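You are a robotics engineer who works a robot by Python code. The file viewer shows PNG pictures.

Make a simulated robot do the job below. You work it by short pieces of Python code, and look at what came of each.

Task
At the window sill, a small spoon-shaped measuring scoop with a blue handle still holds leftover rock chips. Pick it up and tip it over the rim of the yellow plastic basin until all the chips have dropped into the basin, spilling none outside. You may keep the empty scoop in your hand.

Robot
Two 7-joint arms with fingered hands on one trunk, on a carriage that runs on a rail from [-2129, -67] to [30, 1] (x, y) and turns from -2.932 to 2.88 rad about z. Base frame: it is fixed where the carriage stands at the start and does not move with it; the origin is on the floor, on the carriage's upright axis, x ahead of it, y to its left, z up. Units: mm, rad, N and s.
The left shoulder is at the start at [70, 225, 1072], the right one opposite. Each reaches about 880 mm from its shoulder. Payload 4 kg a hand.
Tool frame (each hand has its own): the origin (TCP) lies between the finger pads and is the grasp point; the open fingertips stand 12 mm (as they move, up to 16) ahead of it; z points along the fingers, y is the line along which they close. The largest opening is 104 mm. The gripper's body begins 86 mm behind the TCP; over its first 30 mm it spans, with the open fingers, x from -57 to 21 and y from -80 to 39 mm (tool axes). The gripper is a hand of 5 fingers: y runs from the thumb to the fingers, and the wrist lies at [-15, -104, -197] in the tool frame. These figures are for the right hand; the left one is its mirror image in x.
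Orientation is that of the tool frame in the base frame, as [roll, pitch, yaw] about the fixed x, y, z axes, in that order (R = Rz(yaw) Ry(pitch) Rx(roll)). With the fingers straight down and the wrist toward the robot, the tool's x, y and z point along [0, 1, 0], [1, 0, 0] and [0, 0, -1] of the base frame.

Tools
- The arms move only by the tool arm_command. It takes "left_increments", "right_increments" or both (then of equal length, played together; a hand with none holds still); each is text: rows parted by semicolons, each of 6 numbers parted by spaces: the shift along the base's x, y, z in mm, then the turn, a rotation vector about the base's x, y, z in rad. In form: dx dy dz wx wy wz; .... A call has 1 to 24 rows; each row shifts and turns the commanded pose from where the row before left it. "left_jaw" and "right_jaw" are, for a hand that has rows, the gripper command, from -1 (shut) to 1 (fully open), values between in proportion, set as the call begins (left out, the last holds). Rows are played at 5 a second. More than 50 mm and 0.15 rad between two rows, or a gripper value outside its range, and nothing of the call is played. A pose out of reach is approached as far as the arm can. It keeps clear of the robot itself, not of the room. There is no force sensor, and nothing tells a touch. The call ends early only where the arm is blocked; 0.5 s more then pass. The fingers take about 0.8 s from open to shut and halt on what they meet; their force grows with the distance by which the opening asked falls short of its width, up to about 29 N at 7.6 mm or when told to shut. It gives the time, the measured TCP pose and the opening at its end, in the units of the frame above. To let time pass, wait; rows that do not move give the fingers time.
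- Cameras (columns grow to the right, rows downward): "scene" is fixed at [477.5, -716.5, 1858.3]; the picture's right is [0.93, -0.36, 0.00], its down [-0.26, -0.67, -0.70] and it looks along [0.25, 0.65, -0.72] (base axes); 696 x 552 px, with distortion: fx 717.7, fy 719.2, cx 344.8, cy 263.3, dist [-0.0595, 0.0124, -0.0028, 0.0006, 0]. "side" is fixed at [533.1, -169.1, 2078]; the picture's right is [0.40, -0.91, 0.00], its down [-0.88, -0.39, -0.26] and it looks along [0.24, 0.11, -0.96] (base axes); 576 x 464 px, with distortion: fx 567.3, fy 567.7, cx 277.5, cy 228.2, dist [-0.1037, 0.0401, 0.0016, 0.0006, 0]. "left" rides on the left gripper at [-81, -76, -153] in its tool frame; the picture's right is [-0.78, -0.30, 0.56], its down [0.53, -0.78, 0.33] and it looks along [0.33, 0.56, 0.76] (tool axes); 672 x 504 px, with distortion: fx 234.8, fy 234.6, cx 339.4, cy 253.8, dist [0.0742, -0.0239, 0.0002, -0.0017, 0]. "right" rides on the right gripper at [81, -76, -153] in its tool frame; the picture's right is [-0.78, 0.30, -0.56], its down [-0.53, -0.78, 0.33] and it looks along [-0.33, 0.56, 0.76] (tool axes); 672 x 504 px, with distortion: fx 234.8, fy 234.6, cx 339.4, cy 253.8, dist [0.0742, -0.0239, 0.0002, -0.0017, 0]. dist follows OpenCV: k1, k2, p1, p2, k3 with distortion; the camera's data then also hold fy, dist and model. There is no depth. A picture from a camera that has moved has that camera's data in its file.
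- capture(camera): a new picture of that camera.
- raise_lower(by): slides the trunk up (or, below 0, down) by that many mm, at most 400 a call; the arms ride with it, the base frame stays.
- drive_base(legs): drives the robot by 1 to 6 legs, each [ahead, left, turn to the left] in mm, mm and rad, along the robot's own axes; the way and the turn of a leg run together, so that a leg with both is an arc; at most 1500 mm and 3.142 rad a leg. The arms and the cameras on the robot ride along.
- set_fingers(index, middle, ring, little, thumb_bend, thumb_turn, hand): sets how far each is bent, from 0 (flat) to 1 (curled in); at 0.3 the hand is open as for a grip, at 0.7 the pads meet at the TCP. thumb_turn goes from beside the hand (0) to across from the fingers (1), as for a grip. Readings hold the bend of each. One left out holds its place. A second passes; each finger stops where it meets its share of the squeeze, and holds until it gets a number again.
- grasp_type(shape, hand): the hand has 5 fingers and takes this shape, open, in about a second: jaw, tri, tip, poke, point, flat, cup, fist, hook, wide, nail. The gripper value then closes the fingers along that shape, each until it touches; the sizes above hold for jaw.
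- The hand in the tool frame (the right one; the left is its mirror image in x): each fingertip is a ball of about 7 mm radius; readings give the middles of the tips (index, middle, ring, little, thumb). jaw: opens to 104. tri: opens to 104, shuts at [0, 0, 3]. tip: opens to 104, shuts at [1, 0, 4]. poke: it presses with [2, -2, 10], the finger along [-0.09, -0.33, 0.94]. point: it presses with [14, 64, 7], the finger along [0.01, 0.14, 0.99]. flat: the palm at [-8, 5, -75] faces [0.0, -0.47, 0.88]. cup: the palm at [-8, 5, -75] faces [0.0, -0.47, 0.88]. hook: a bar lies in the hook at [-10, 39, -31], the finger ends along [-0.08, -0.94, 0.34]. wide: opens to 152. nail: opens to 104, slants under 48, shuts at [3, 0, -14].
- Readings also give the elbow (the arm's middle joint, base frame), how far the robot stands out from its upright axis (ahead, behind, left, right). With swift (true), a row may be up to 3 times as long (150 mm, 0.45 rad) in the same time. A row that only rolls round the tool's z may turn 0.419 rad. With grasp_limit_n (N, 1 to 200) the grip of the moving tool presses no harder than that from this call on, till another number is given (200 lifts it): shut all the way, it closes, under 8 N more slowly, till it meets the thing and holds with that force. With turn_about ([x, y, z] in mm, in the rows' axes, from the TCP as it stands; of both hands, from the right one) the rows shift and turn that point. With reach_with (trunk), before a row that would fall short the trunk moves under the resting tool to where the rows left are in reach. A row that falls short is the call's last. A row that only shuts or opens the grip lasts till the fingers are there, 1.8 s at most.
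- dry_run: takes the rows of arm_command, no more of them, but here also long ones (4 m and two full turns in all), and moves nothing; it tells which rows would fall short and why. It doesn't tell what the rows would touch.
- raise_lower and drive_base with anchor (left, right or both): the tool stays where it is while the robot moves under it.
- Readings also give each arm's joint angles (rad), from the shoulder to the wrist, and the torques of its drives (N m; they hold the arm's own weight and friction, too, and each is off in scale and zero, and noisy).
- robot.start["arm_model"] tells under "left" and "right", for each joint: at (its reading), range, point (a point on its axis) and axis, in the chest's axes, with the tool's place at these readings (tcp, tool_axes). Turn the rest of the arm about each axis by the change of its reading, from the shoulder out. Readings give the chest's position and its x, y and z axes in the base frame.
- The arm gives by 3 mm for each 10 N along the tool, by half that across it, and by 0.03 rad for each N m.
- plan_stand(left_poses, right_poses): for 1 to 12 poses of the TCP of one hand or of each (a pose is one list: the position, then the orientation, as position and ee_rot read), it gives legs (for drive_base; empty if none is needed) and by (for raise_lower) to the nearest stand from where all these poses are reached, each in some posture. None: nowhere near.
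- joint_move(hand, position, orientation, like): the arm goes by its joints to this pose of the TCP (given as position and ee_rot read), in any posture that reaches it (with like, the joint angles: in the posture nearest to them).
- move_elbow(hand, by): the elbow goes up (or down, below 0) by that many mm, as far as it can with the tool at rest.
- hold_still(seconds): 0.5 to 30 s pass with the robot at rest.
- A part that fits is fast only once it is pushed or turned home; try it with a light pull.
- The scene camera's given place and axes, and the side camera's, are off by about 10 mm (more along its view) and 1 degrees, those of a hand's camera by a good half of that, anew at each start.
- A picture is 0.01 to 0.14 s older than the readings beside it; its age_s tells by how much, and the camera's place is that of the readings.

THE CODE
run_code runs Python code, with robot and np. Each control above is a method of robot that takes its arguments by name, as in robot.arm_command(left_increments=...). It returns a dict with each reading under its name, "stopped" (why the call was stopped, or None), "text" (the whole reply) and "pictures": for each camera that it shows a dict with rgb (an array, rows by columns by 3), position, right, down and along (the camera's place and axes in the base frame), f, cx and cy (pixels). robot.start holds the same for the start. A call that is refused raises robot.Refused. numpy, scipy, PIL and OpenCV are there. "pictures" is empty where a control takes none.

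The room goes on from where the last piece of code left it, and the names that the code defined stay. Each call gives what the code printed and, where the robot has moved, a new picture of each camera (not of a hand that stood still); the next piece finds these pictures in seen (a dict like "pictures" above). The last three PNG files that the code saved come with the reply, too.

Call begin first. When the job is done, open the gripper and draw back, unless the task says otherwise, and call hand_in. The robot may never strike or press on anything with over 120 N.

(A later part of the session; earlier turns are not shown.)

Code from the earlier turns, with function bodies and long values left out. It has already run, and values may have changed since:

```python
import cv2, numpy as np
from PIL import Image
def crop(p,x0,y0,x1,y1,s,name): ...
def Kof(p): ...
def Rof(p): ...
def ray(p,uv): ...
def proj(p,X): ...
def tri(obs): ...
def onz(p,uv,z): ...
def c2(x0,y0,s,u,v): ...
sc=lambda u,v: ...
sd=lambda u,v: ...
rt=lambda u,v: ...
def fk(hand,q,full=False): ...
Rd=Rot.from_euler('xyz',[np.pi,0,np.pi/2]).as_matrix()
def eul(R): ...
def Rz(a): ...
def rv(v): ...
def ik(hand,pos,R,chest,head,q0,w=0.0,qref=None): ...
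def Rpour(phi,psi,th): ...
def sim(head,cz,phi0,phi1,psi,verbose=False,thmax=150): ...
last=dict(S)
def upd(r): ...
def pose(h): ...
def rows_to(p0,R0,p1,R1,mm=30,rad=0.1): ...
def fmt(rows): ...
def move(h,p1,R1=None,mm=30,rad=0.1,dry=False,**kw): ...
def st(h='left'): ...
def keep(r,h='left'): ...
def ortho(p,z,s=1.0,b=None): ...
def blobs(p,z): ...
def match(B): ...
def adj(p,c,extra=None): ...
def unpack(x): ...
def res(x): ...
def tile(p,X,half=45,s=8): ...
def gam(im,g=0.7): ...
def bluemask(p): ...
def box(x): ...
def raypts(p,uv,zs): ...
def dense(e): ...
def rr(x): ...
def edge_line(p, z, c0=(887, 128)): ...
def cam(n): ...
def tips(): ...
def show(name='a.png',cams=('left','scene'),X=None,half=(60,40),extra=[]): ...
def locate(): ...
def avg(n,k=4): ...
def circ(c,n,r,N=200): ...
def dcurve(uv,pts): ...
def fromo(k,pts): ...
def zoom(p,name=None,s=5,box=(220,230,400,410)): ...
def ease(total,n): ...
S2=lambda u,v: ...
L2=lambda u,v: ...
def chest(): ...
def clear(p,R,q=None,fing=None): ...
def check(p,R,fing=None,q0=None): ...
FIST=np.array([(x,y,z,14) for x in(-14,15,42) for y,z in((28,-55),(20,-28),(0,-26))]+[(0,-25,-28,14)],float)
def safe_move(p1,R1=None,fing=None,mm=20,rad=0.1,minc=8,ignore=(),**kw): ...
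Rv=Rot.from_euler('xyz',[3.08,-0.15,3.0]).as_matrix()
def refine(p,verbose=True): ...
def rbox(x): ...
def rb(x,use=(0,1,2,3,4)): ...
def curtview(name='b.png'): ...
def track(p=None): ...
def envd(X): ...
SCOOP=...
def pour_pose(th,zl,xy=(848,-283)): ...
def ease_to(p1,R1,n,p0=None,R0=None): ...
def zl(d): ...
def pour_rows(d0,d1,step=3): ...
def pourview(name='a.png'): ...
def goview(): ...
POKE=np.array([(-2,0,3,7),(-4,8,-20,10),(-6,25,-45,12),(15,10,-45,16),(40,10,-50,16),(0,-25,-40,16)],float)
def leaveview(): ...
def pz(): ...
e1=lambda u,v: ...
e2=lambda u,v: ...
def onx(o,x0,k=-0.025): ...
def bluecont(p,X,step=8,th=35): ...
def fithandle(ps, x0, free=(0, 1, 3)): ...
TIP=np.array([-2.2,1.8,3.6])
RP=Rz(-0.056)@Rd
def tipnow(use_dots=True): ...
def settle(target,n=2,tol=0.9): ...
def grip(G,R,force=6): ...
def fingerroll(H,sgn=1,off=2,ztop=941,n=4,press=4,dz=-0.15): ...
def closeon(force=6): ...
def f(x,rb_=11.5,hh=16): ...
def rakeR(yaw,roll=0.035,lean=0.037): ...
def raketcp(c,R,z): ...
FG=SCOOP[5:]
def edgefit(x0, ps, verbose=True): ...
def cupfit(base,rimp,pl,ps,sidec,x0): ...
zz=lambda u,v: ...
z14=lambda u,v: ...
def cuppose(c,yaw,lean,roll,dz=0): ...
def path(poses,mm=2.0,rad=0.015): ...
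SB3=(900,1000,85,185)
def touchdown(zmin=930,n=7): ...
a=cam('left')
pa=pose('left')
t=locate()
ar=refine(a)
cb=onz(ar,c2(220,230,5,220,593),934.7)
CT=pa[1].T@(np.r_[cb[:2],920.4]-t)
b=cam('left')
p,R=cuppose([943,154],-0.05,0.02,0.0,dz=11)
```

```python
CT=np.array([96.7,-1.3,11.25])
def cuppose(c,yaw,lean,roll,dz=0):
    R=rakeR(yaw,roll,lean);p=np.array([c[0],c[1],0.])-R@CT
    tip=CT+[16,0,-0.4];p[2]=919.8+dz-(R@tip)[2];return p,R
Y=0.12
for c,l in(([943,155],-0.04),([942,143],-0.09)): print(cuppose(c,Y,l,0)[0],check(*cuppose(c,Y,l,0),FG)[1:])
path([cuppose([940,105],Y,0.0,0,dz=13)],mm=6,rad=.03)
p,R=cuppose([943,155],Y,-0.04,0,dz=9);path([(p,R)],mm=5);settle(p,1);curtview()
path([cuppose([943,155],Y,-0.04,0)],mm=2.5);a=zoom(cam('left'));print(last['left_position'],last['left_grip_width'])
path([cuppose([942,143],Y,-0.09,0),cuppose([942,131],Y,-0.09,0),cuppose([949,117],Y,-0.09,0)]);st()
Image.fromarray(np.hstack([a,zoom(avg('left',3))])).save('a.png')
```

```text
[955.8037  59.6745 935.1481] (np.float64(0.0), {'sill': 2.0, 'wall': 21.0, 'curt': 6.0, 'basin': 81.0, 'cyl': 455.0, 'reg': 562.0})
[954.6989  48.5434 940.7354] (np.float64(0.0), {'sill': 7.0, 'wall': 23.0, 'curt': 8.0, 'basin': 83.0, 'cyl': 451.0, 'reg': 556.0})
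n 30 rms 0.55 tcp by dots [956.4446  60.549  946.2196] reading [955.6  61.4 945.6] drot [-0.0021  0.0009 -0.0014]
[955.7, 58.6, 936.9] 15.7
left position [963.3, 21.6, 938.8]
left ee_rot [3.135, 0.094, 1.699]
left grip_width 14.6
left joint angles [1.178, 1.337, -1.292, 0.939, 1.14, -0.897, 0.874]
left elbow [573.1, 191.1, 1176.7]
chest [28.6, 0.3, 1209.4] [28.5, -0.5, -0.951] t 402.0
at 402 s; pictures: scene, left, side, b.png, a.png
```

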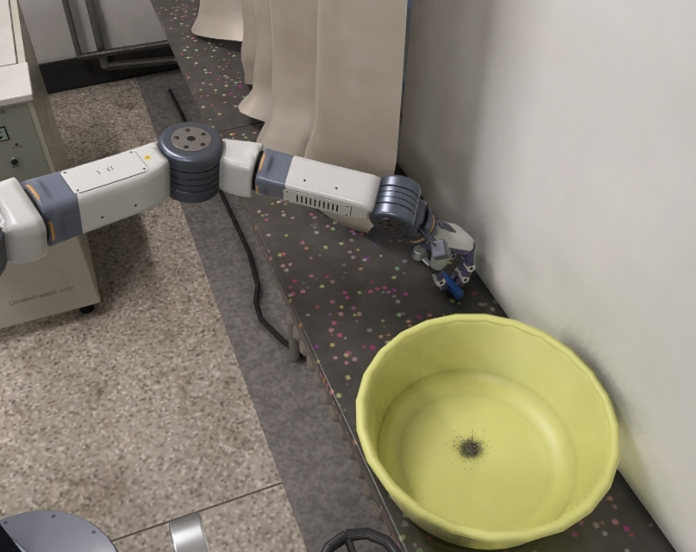

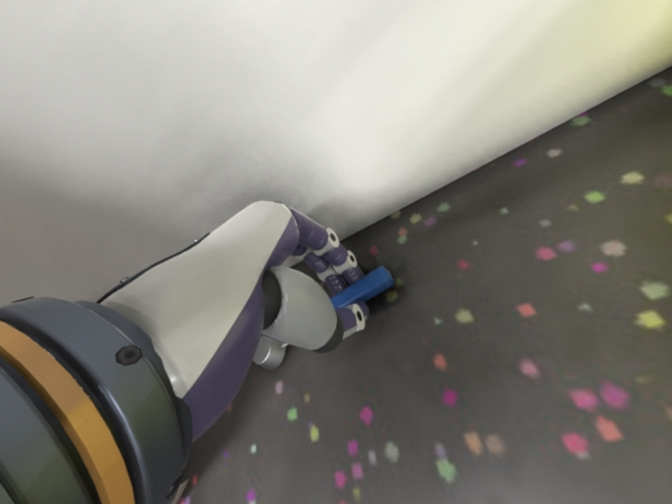

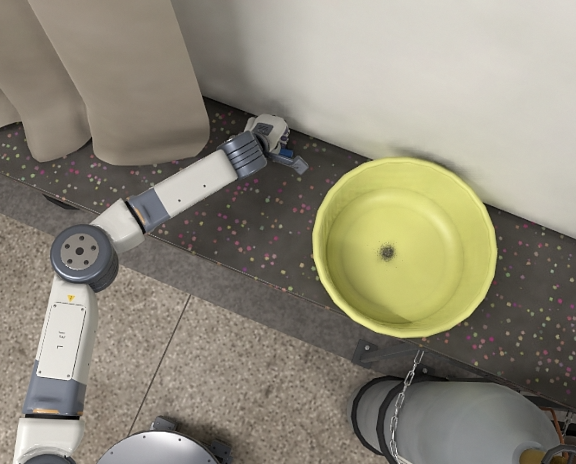

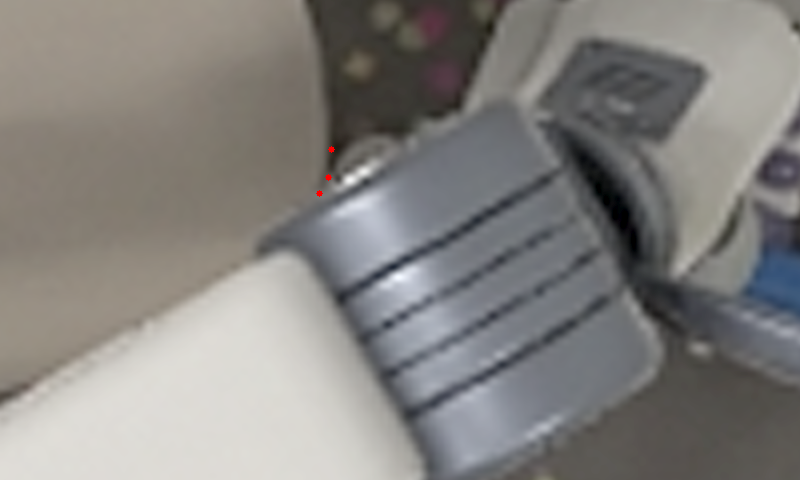

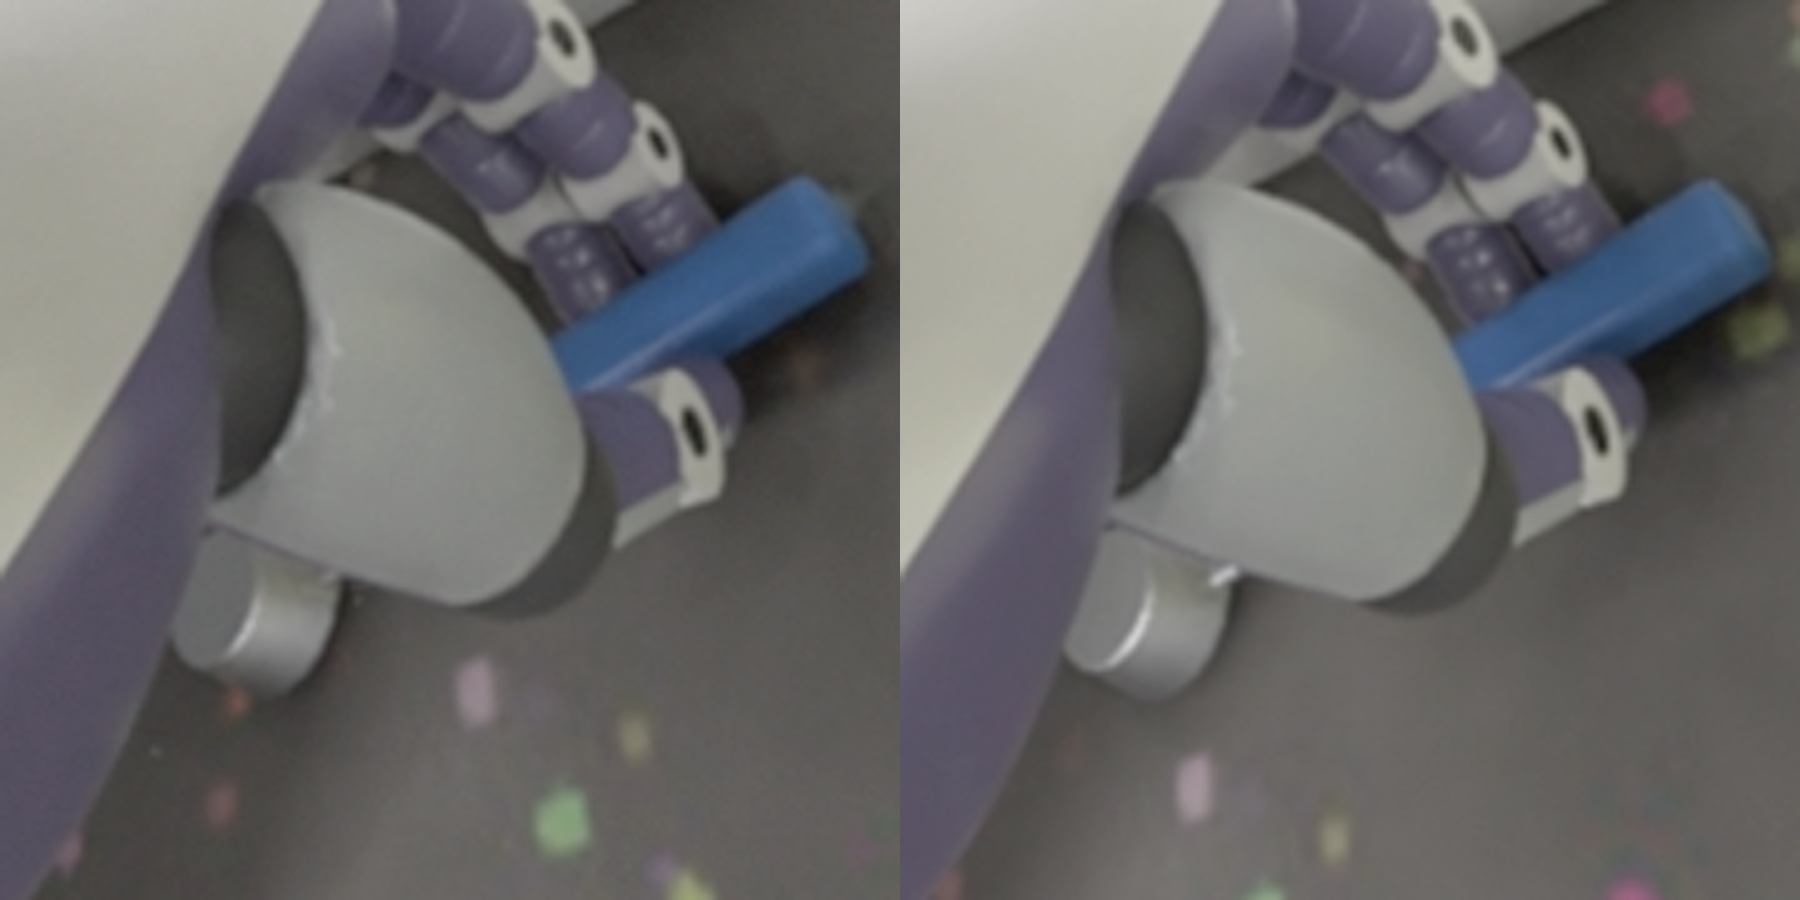

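```python
import inspect
print(st('left'))
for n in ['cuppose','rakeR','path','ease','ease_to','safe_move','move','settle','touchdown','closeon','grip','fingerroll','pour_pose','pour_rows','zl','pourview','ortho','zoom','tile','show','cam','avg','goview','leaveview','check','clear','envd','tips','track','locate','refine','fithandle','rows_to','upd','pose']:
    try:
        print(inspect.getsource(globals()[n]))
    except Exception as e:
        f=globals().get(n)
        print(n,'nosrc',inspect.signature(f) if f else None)
```

```text
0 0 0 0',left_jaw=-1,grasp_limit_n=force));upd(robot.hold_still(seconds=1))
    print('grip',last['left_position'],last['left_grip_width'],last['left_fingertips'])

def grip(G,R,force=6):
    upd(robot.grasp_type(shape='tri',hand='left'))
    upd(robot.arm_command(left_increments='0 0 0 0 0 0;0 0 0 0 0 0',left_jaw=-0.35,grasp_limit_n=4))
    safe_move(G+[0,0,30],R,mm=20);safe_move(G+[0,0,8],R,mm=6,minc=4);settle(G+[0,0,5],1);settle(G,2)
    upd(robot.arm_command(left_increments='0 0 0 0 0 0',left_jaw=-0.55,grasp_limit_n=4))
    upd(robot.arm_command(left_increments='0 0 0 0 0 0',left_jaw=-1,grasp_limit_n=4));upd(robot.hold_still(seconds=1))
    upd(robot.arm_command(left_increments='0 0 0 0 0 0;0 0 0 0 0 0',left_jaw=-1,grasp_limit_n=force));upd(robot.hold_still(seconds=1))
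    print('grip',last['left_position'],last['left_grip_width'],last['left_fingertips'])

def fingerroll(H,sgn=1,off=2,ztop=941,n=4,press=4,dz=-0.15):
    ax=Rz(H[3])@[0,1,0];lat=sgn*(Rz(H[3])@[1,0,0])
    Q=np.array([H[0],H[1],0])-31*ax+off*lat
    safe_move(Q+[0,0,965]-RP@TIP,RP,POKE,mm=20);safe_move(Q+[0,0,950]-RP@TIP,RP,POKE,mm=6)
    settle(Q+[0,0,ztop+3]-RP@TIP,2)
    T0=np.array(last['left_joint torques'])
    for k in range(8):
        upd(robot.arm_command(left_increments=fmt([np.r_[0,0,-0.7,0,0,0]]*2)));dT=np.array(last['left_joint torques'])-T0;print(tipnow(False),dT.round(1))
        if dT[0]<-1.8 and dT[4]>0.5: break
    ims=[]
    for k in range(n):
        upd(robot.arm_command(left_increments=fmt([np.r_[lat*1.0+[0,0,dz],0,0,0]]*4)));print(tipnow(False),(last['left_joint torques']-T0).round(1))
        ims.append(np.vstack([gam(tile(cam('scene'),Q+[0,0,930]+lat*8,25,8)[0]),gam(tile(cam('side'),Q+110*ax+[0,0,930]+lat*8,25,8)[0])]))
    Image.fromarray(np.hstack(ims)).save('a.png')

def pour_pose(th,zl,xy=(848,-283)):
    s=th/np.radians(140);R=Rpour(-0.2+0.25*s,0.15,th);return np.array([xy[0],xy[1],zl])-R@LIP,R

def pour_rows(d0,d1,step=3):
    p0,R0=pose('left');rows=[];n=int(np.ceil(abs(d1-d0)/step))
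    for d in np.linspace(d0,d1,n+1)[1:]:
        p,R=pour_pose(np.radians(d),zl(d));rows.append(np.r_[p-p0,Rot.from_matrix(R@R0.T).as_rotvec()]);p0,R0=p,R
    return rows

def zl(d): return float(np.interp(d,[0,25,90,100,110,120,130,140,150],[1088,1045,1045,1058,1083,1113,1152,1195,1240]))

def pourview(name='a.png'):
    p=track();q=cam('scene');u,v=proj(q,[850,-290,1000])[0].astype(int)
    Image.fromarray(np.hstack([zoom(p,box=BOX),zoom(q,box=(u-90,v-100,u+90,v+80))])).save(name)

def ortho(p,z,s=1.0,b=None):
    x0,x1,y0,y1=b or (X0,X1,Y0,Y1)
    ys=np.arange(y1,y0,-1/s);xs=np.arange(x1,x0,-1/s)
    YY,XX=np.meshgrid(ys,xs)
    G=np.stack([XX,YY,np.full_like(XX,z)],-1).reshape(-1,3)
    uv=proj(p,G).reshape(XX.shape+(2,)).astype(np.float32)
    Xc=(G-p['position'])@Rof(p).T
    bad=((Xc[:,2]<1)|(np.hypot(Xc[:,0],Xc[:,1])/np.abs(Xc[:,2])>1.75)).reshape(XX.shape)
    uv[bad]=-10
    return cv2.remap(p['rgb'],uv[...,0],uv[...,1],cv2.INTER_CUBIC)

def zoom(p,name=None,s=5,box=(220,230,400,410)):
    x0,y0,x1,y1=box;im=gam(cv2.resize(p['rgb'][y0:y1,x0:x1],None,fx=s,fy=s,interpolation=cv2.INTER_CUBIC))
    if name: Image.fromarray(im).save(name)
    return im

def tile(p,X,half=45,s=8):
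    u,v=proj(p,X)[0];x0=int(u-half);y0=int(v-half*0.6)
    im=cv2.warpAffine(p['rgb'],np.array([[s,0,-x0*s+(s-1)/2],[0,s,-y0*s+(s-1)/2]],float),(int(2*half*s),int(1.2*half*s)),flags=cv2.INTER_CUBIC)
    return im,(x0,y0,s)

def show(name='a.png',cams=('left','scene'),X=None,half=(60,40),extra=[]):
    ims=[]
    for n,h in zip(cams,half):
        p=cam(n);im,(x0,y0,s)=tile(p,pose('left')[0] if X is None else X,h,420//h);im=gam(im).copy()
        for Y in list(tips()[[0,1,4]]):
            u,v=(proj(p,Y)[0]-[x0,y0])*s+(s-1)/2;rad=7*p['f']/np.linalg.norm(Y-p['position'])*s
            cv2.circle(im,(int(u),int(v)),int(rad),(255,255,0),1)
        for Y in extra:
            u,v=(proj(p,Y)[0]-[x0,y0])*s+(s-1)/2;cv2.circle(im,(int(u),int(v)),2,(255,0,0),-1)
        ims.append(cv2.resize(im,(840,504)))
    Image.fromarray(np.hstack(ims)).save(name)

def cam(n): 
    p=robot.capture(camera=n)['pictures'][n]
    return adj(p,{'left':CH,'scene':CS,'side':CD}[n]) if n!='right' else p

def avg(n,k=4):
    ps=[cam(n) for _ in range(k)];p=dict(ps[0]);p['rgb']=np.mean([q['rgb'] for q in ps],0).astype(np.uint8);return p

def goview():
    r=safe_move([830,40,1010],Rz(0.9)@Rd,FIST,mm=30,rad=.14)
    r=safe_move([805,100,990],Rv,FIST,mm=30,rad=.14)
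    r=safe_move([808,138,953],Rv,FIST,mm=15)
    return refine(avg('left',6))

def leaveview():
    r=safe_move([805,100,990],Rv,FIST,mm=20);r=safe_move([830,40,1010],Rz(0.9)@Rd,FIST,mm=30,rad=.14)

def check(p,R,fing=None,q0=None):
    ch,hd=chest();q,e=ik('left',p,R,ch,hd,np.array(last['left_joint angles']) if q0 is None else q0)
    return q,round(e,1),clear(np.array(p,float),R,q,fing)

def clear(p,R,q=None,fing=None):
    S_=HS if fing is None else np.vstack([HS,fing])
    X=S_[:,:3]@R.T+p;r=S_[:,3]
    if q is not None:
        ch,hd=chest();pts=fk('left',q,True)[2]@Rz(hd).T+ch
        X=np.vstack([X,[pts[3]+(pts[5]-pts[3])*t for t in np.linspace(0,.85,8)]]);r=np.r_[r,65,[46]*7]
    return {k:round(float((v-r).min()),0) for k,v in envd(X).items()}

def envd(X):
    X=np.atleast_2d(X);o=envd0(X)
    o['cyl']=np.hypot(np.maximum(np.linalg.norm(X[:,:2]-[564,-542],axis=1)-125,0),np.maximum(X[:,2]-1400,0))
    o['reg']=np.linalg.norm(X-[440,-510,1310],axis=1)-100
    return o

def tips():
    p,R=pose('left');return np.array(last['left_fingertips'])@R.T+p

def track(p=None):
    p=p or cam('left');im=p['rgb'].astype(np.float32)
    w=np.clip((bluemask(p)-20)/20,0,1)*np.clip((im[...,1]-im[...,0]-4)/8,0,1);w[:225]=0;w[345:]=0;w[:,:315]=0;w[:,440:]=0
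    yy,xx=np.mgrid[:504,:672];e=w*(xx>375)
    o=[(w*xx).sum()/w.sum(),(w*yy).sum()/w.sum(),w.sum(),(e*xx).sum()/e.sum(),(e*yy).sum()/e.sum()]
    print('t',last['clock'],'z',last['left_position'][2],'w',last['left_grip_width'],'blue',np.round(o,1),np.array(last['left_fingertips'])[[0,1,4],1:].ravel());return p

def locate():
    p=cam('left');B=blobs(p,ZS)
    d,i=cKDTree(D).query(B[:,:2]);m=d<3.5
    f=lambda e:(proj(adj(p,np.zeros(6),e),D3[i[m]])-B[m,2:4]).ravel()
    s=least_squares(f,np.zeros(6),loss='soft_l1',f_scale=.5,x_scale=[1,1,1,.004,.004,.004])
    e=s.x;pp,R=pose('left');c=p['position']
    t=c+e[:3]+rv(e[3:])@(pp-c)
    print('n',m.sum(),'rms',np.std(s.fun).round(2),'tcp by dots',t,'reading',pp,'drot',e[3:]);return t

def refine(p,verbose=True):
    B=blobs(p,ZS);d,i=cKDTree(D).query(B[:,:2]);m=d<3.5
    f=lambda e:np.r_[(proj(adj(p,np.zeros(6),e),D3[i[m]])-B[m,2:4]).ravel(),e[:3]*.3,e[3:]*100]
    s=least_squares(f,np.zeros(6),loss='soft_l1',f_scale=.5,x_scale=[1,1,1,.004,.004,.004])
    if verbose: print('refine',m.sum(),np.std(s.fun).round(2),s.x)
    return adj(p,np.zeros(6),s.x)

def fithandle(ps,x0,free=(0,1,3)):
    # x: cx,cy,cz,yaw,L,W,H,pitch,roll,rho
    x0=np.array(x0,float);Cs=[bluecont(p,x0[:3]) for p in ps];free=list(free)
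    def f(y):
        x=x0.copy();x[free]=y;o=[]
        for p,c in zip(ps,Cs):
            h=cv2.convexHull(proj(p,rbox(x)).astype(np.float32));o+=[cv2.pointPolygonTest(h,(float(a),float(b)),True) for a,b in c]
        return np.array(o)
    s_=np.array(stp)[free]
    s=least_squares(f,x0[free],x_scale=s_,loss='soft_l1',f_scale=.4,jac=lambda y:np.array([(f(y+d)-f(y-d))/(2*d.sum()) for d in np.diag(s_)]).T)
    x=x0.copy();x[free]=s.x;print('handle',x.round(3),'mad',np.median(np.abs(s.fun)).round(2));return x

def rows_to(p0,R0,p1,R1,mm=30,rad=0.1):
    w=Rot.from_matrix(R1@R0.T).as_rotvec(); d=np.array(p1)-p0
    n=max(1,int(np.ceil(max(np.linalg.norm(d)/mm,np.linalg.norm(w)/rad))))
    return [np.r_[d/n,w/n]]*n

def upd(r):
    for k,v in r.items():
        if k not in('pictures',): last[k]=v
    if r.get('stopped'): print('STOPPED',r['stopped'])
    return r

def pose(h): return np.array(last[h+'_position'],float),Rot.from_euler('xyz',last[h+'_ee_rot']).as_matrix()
at 402 s; pictures: none, as the robot has not moved
```

```python
print(st('left'))
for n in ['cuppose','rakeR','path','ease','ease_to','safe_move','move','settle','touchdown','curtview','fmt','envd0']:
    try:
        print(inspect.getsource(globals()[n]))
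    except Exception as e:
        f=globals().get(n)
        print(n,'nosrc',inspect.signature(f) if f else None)
print(SCOOP,FG,POKE,FIST,TIP,RP,Rv,SB3)
Image.fromarray(cam('left')['rgb']).save('a.png');Image.fromarray(cam('scene')['rgb']).save('b.png');Image.fromarray(cam('side')['rgb']).save('c.png')
```

```text
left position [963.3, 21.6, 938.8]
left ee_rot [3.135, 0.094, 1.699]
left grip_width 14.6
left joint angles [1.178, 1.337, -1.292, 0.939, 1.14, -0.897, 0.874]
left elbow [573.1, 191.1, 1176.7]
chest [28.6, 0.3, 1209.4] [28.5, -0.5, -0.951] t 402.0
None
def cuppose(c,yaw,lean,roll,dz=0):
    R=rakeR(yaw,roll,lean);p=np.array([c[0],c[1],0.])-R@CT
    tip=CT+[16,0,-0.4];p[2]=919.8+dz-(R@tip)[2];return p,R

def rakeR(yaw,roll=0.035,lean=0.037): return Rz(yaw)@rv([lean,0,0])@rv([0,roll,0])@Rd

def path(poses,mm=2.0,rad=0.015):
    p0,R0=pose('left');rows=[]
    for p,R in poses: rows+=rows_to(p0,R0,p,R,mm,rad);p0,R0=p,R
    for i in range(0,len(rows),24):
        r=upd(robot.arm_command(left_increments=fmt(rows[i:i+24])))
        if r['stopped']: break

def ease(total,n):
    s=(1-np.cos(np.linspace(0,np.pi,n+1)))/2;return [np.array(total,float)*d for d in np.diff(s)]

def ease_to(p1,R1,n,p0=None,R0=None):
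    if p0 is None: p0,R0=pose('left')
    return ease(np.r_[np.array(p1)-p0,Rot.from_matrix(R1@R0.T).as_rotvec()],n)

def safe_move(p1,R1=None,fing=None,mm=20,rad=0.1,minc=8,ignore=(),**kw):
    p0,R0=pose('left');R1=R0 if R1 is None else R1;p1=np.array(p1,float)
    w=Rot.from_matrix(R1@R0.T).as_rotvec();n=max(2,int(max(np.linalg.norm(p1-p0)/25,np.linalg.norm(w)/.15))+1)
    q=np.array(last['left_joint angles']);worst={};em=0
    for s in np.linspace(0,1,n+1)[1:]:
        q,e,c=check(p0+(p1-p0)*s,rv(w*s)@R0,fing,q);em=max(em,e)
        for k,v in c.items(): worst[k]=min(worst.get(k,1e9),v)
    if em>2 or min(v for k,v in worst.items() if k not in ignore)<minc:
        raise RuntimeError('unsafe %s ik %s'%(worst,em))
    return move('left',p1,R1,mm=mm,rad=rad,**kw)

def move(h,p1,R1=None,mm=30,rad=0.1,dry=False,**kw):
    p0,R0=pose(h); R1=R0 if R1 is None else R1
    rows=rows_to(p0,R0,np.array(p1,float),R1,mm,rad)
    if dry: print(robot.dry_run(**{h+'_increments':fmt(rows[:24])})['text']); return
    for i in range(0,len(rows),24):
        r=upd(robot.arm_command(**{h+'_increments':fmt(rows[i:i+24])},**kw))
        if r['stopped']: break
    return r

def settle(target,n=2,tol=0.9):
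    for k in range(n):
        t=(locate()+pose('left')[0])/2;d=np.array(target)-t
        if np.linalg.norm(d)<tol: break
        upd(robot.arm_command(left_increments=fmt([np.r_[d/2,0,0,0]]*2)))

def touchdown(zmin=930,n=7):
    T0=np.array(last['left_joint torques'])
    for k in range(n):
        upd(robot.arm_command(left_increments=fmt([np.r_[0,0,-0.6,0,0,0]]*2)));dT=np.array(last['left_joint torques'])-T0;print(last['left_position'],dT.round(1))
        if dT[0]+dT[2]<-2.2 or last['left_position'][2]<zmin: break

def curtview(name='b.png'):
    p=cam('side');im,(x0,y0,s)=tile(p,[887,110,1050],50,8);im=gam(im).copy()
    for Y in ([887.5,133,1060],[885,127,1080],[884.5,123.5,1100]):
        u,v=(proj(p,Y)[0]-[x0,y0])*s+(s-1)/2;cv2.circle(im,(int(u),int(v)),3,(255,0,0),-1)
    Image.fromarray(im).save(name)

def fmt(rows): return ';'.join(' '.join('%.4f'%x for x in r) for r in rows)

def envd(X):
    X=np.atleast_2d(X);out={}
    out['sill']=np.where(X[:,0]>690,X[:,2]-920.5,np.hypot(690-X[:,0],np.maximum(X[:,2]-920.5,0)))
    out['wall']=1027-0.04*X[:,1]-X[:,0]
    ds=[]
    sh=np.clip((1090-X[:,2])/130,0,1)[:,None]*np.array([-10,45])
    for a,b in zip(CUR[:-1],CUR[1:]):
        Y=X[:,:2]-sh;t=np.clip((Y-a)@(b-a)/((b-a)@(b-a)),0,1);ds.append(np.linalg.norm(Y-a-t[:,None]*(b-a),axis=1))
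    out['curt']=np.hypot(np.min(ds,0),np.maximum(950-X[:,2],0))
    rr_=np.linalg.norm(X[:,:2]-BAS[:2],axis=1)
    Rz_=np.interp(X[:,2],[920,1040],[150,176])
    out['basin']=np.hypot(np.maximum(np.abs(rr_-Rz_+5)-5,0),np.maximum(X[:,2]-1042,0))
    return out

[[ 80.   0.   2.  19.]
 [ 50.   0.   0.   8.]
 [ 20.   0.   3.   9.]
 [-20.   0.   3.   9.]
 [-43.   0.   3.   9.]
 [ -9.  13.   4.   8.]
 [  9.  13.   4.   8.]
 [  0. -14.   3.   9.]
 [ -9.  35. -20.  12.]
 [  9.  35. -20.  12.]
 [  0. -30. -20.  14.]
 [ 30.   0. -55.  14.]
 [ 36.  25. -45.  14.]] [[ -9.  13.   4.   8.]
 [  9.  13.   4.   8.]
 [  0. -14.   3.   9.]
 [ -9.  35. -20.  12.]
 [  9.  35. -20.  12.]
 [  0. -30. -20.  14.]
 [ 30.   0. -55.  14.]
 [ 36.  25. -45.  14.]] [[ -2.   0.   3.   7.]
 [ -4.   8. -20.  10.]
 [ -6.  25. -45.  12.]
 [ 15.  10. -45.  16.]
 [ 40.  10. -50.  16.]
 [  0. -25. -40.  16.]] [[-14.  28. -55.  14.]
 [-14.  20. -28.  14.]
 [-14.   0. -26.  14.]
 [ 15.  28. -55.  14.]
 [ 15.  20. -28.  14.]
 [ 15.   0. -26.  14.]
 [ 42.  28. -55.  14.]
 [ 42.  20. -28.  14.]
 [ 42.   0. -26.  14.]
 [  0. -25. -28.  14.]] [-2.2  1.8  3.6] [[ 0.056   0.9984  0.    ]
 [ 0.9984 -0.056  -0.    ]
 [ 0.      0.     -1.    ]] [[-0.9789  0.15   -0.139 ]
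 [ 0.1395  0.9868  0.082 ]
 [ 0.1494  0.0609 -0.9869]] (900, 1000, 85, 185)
at 402 s; pictures: a.png, b.png, c.png
```

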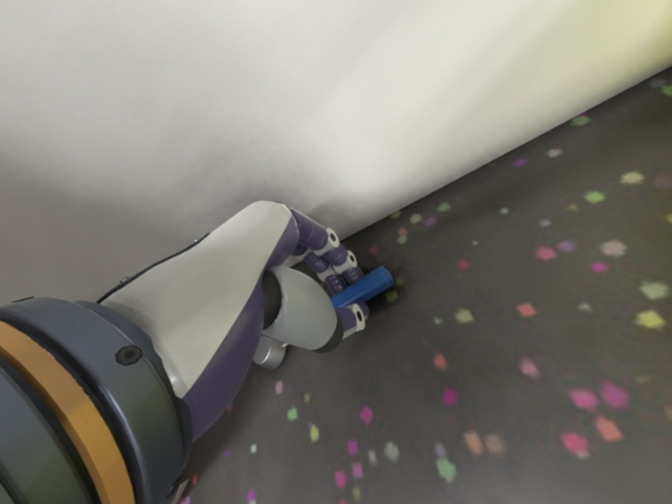

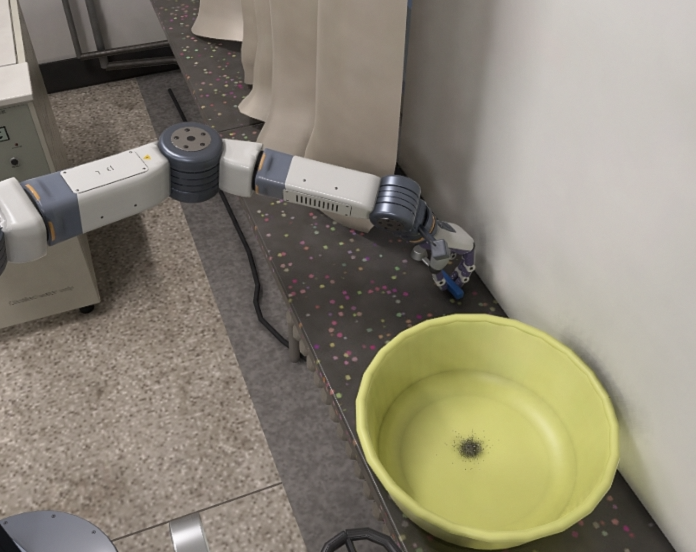

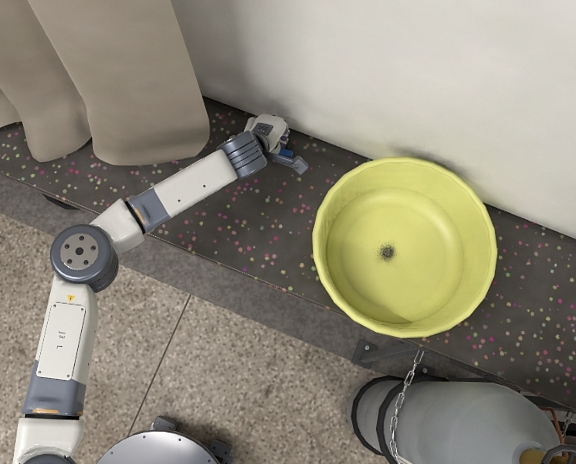

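```python
p=refine(avg('left',8))
zoom(p,'a.png',s=7,box=(170,310,320,450))
im=gam(ortho(p,920.5,7,(880,1000,70,200)))
Image.fromarray(im).save('b.png')
print(p['position'])
```

```text
refine 23 0.18 [-0.0917  0.4006 -0.3994 -0.0012  0.0001 -0.0001]
[ 892.3803  -45.1787 1098.6283]
at 402 s; pictures: a.png, b.png
```

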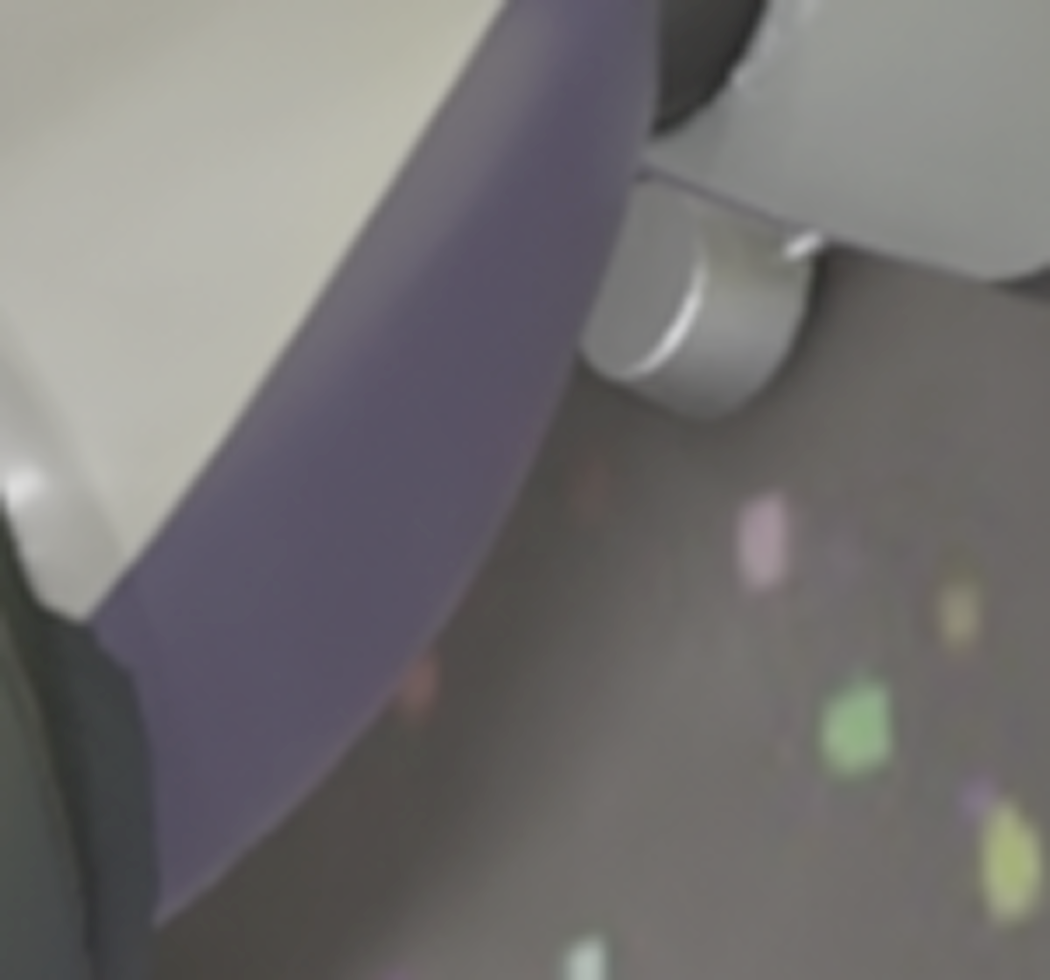

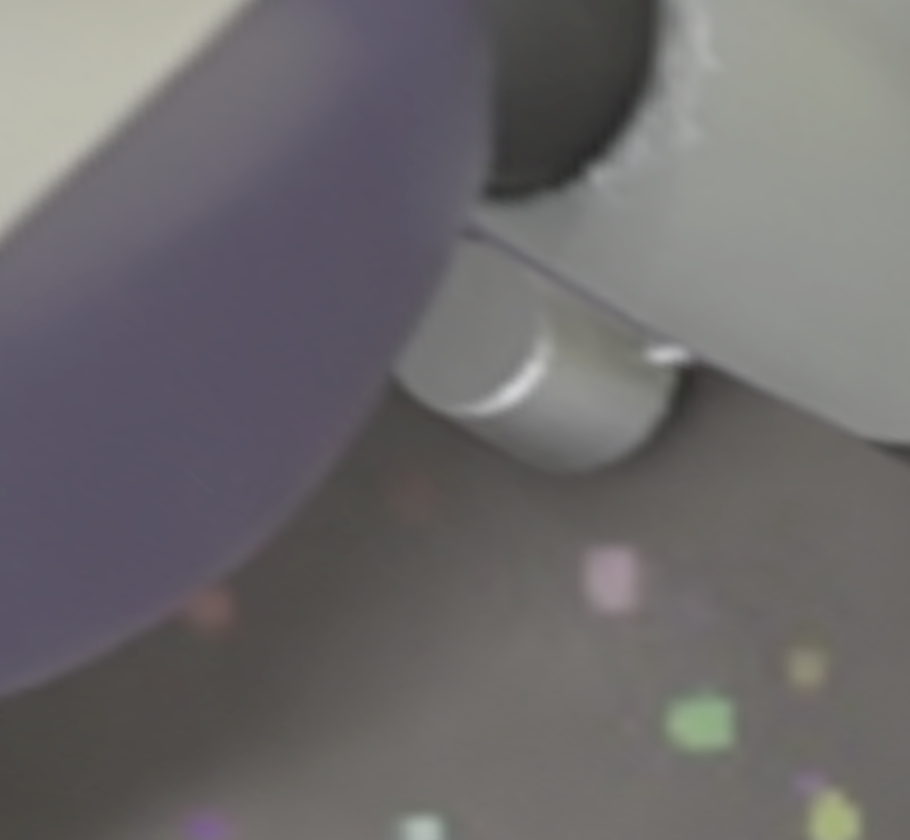

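```python
p0,R0=pose('left')
path([(p0+[0,0,6],R0)],mm=1.0)
move('left',p0+[0,0,20],R0,mm=4)
for P,R in [([900,10,975],Rz(0.2)@Rd),([830,30,975],Rz(0.5)@Rd),([830,40,1010],Rz(0.9)@Rd),([805,100,990],Rv),([808,138,953],Rv)]:
    print(check(np.array(P,float),R,SCOOP)[1:])
```

```text
(np.float64(0.0), {'sill': 34.0, 'wall': 79.0, 'curt': 55.0, 'basin': 69.0, 'cyl': 377.0, 'reg': 478.0})
(np.float64(0.0), {'sill': 34.0, 'wall': 148.0, 'curt': 62.0, 'basin': 73.0, 'cyl': 364.0, 'reg': 440.0})
(np.float64(0.0), {'sill': 68.0, 'wall': 154.0, 'curt': 61.0, 'basin': 106.0, 'cyl': 361.0, 'reg': 423.0})
(np.float64(0.0), {'sill': 51.0, 'wall': 103.0, 'curt': 42.0, 'basin': 116.0, 'cyl': 394.0, 'reg': 468.0})
(np.float64(0.0), {'sill': 14.0, 'wall': 98.0, 'curt': 26.0, 'basin': 117.0, 'cyl': 430.0, 'reg': 508.0})
at 405 s; pictures: scene, left, side
```

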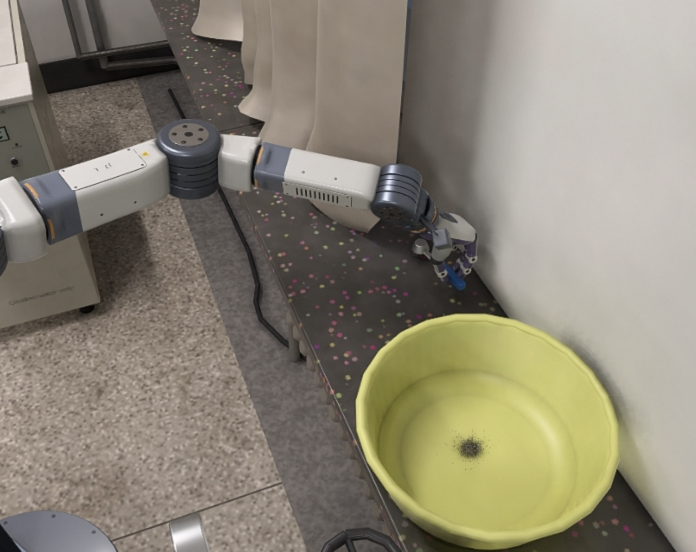

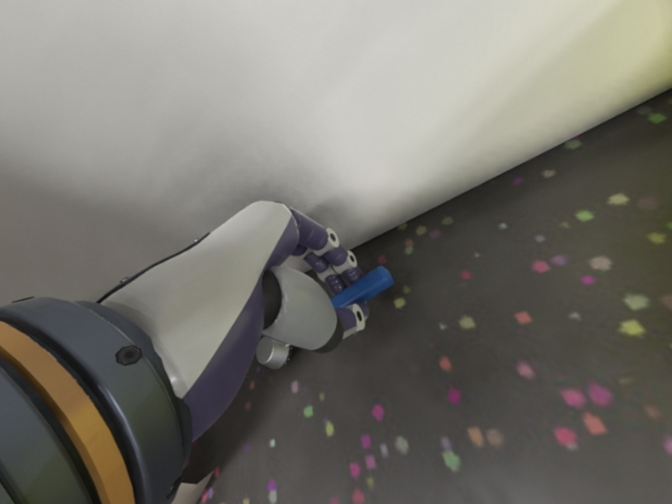

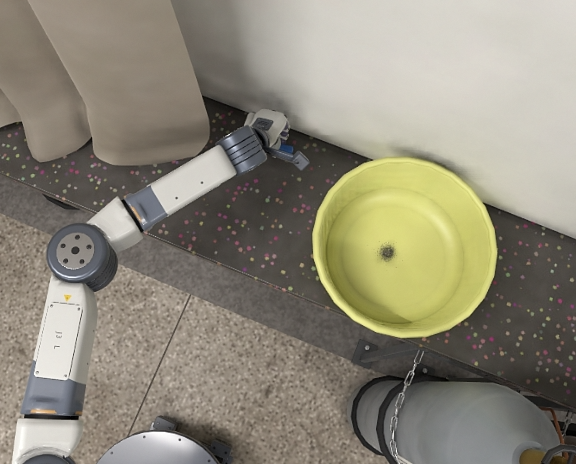

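```python
def goview2():
    for P,R in [([900,10,975],Rz(0.2)@Rd),([830,30,985],Rz(0.6)@Rd),([825,50,1000],Rz(0.9)@Rd),([805,100,990],Rv),([808,138,953],Rv)]:
        safe_move(P,R,SCOOP,mm=15,rad=0.08)
    return refine(avg('left',8))
pv=goview2()
Image.fromarray(gam(ortho(pv,920.5,8,(890,1005,80,200)))).save('a.png')
print(pv['position'],last['left_grip_width'])
```

```text
refine 33 0.41 [-0.4149  0.6954  1.8892 -0.     -0.0007 -0.    ]
[ 887.4623   29.2229 1090.8153] 13.6
at 413 s; pictures: scene, left, side, a.png
```

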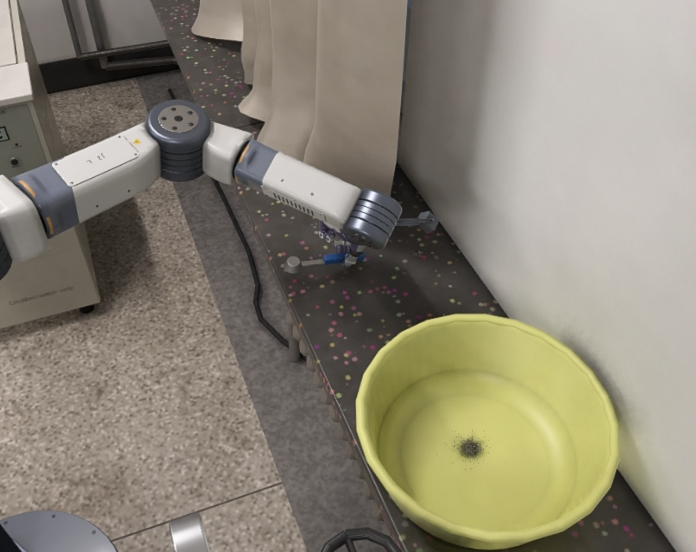

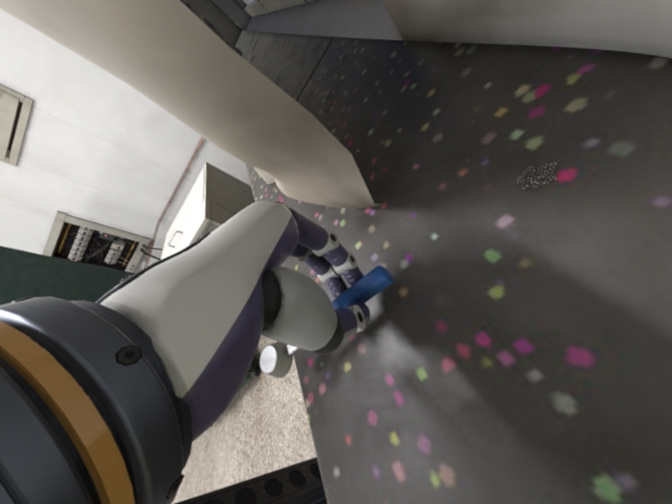

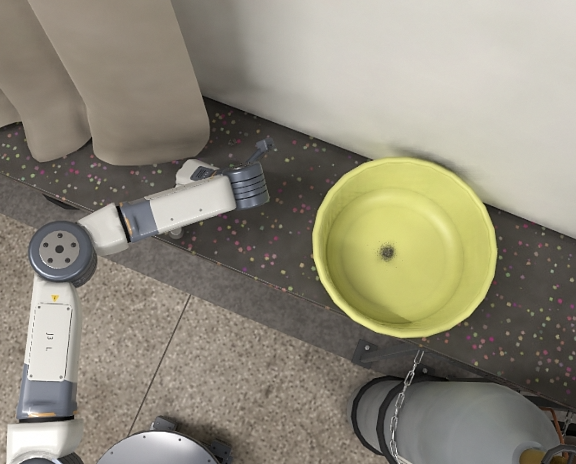

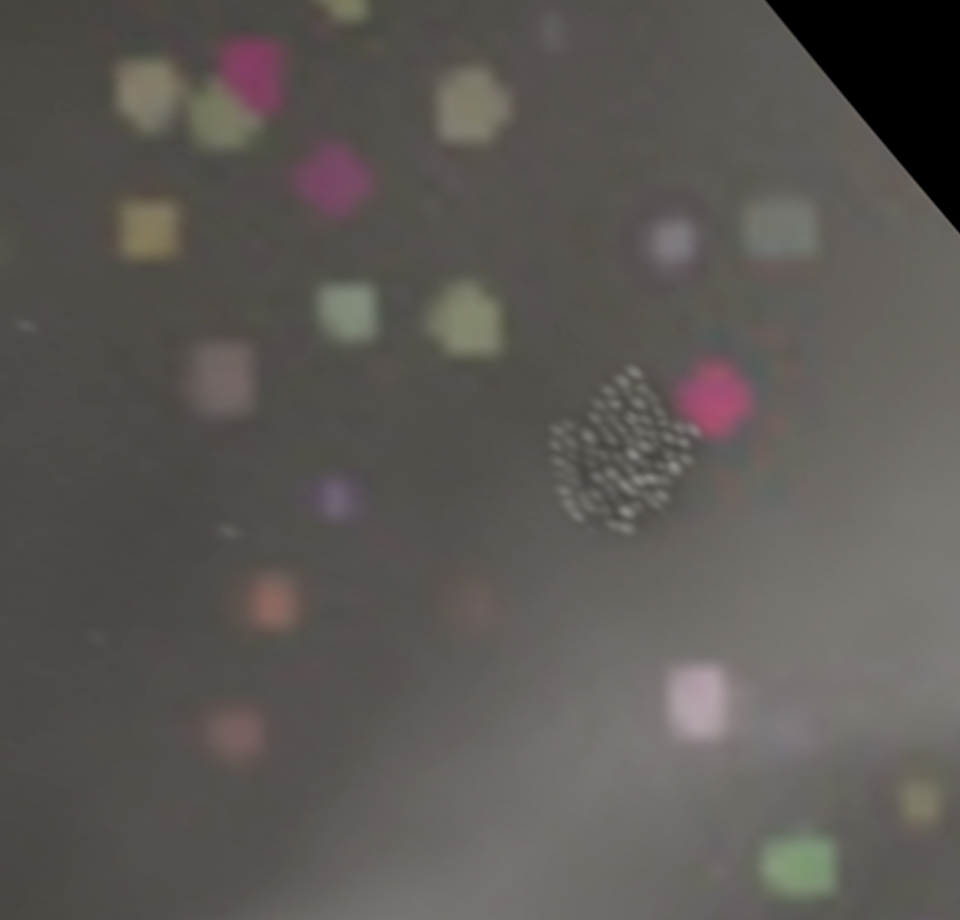

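```python
pv=refine(avg('left',16))
def stretch(im,lo=50,hi=140): return np.clip((im.astype(np.float32)-lo)*255/(hi-lo),0,255).astype(np.uint8)
im=ortho(pv,920.7,5,(850,1025,60,290));print(np.percentile(im,[5,50,95]))
Image.fromarray(stretch(im,20,110)).save('a.png')
x0,y0,x1,y1=380,50,600,260
Image.fromarray(stretch(cv2.resize(pv['rgb'][y0:y1,x0:x1],None,fx=5,fy=5,interpolation=cv2.INTER_CUBIC),20,110)).save('b.png')
```

```text
refine 34 0.8 [-0.2919  0.7861  1.8382 -0.0004 -0.      0.0004]
[ 0. 47. 94.]
at 413 s; pictures: a.png, b.png
```

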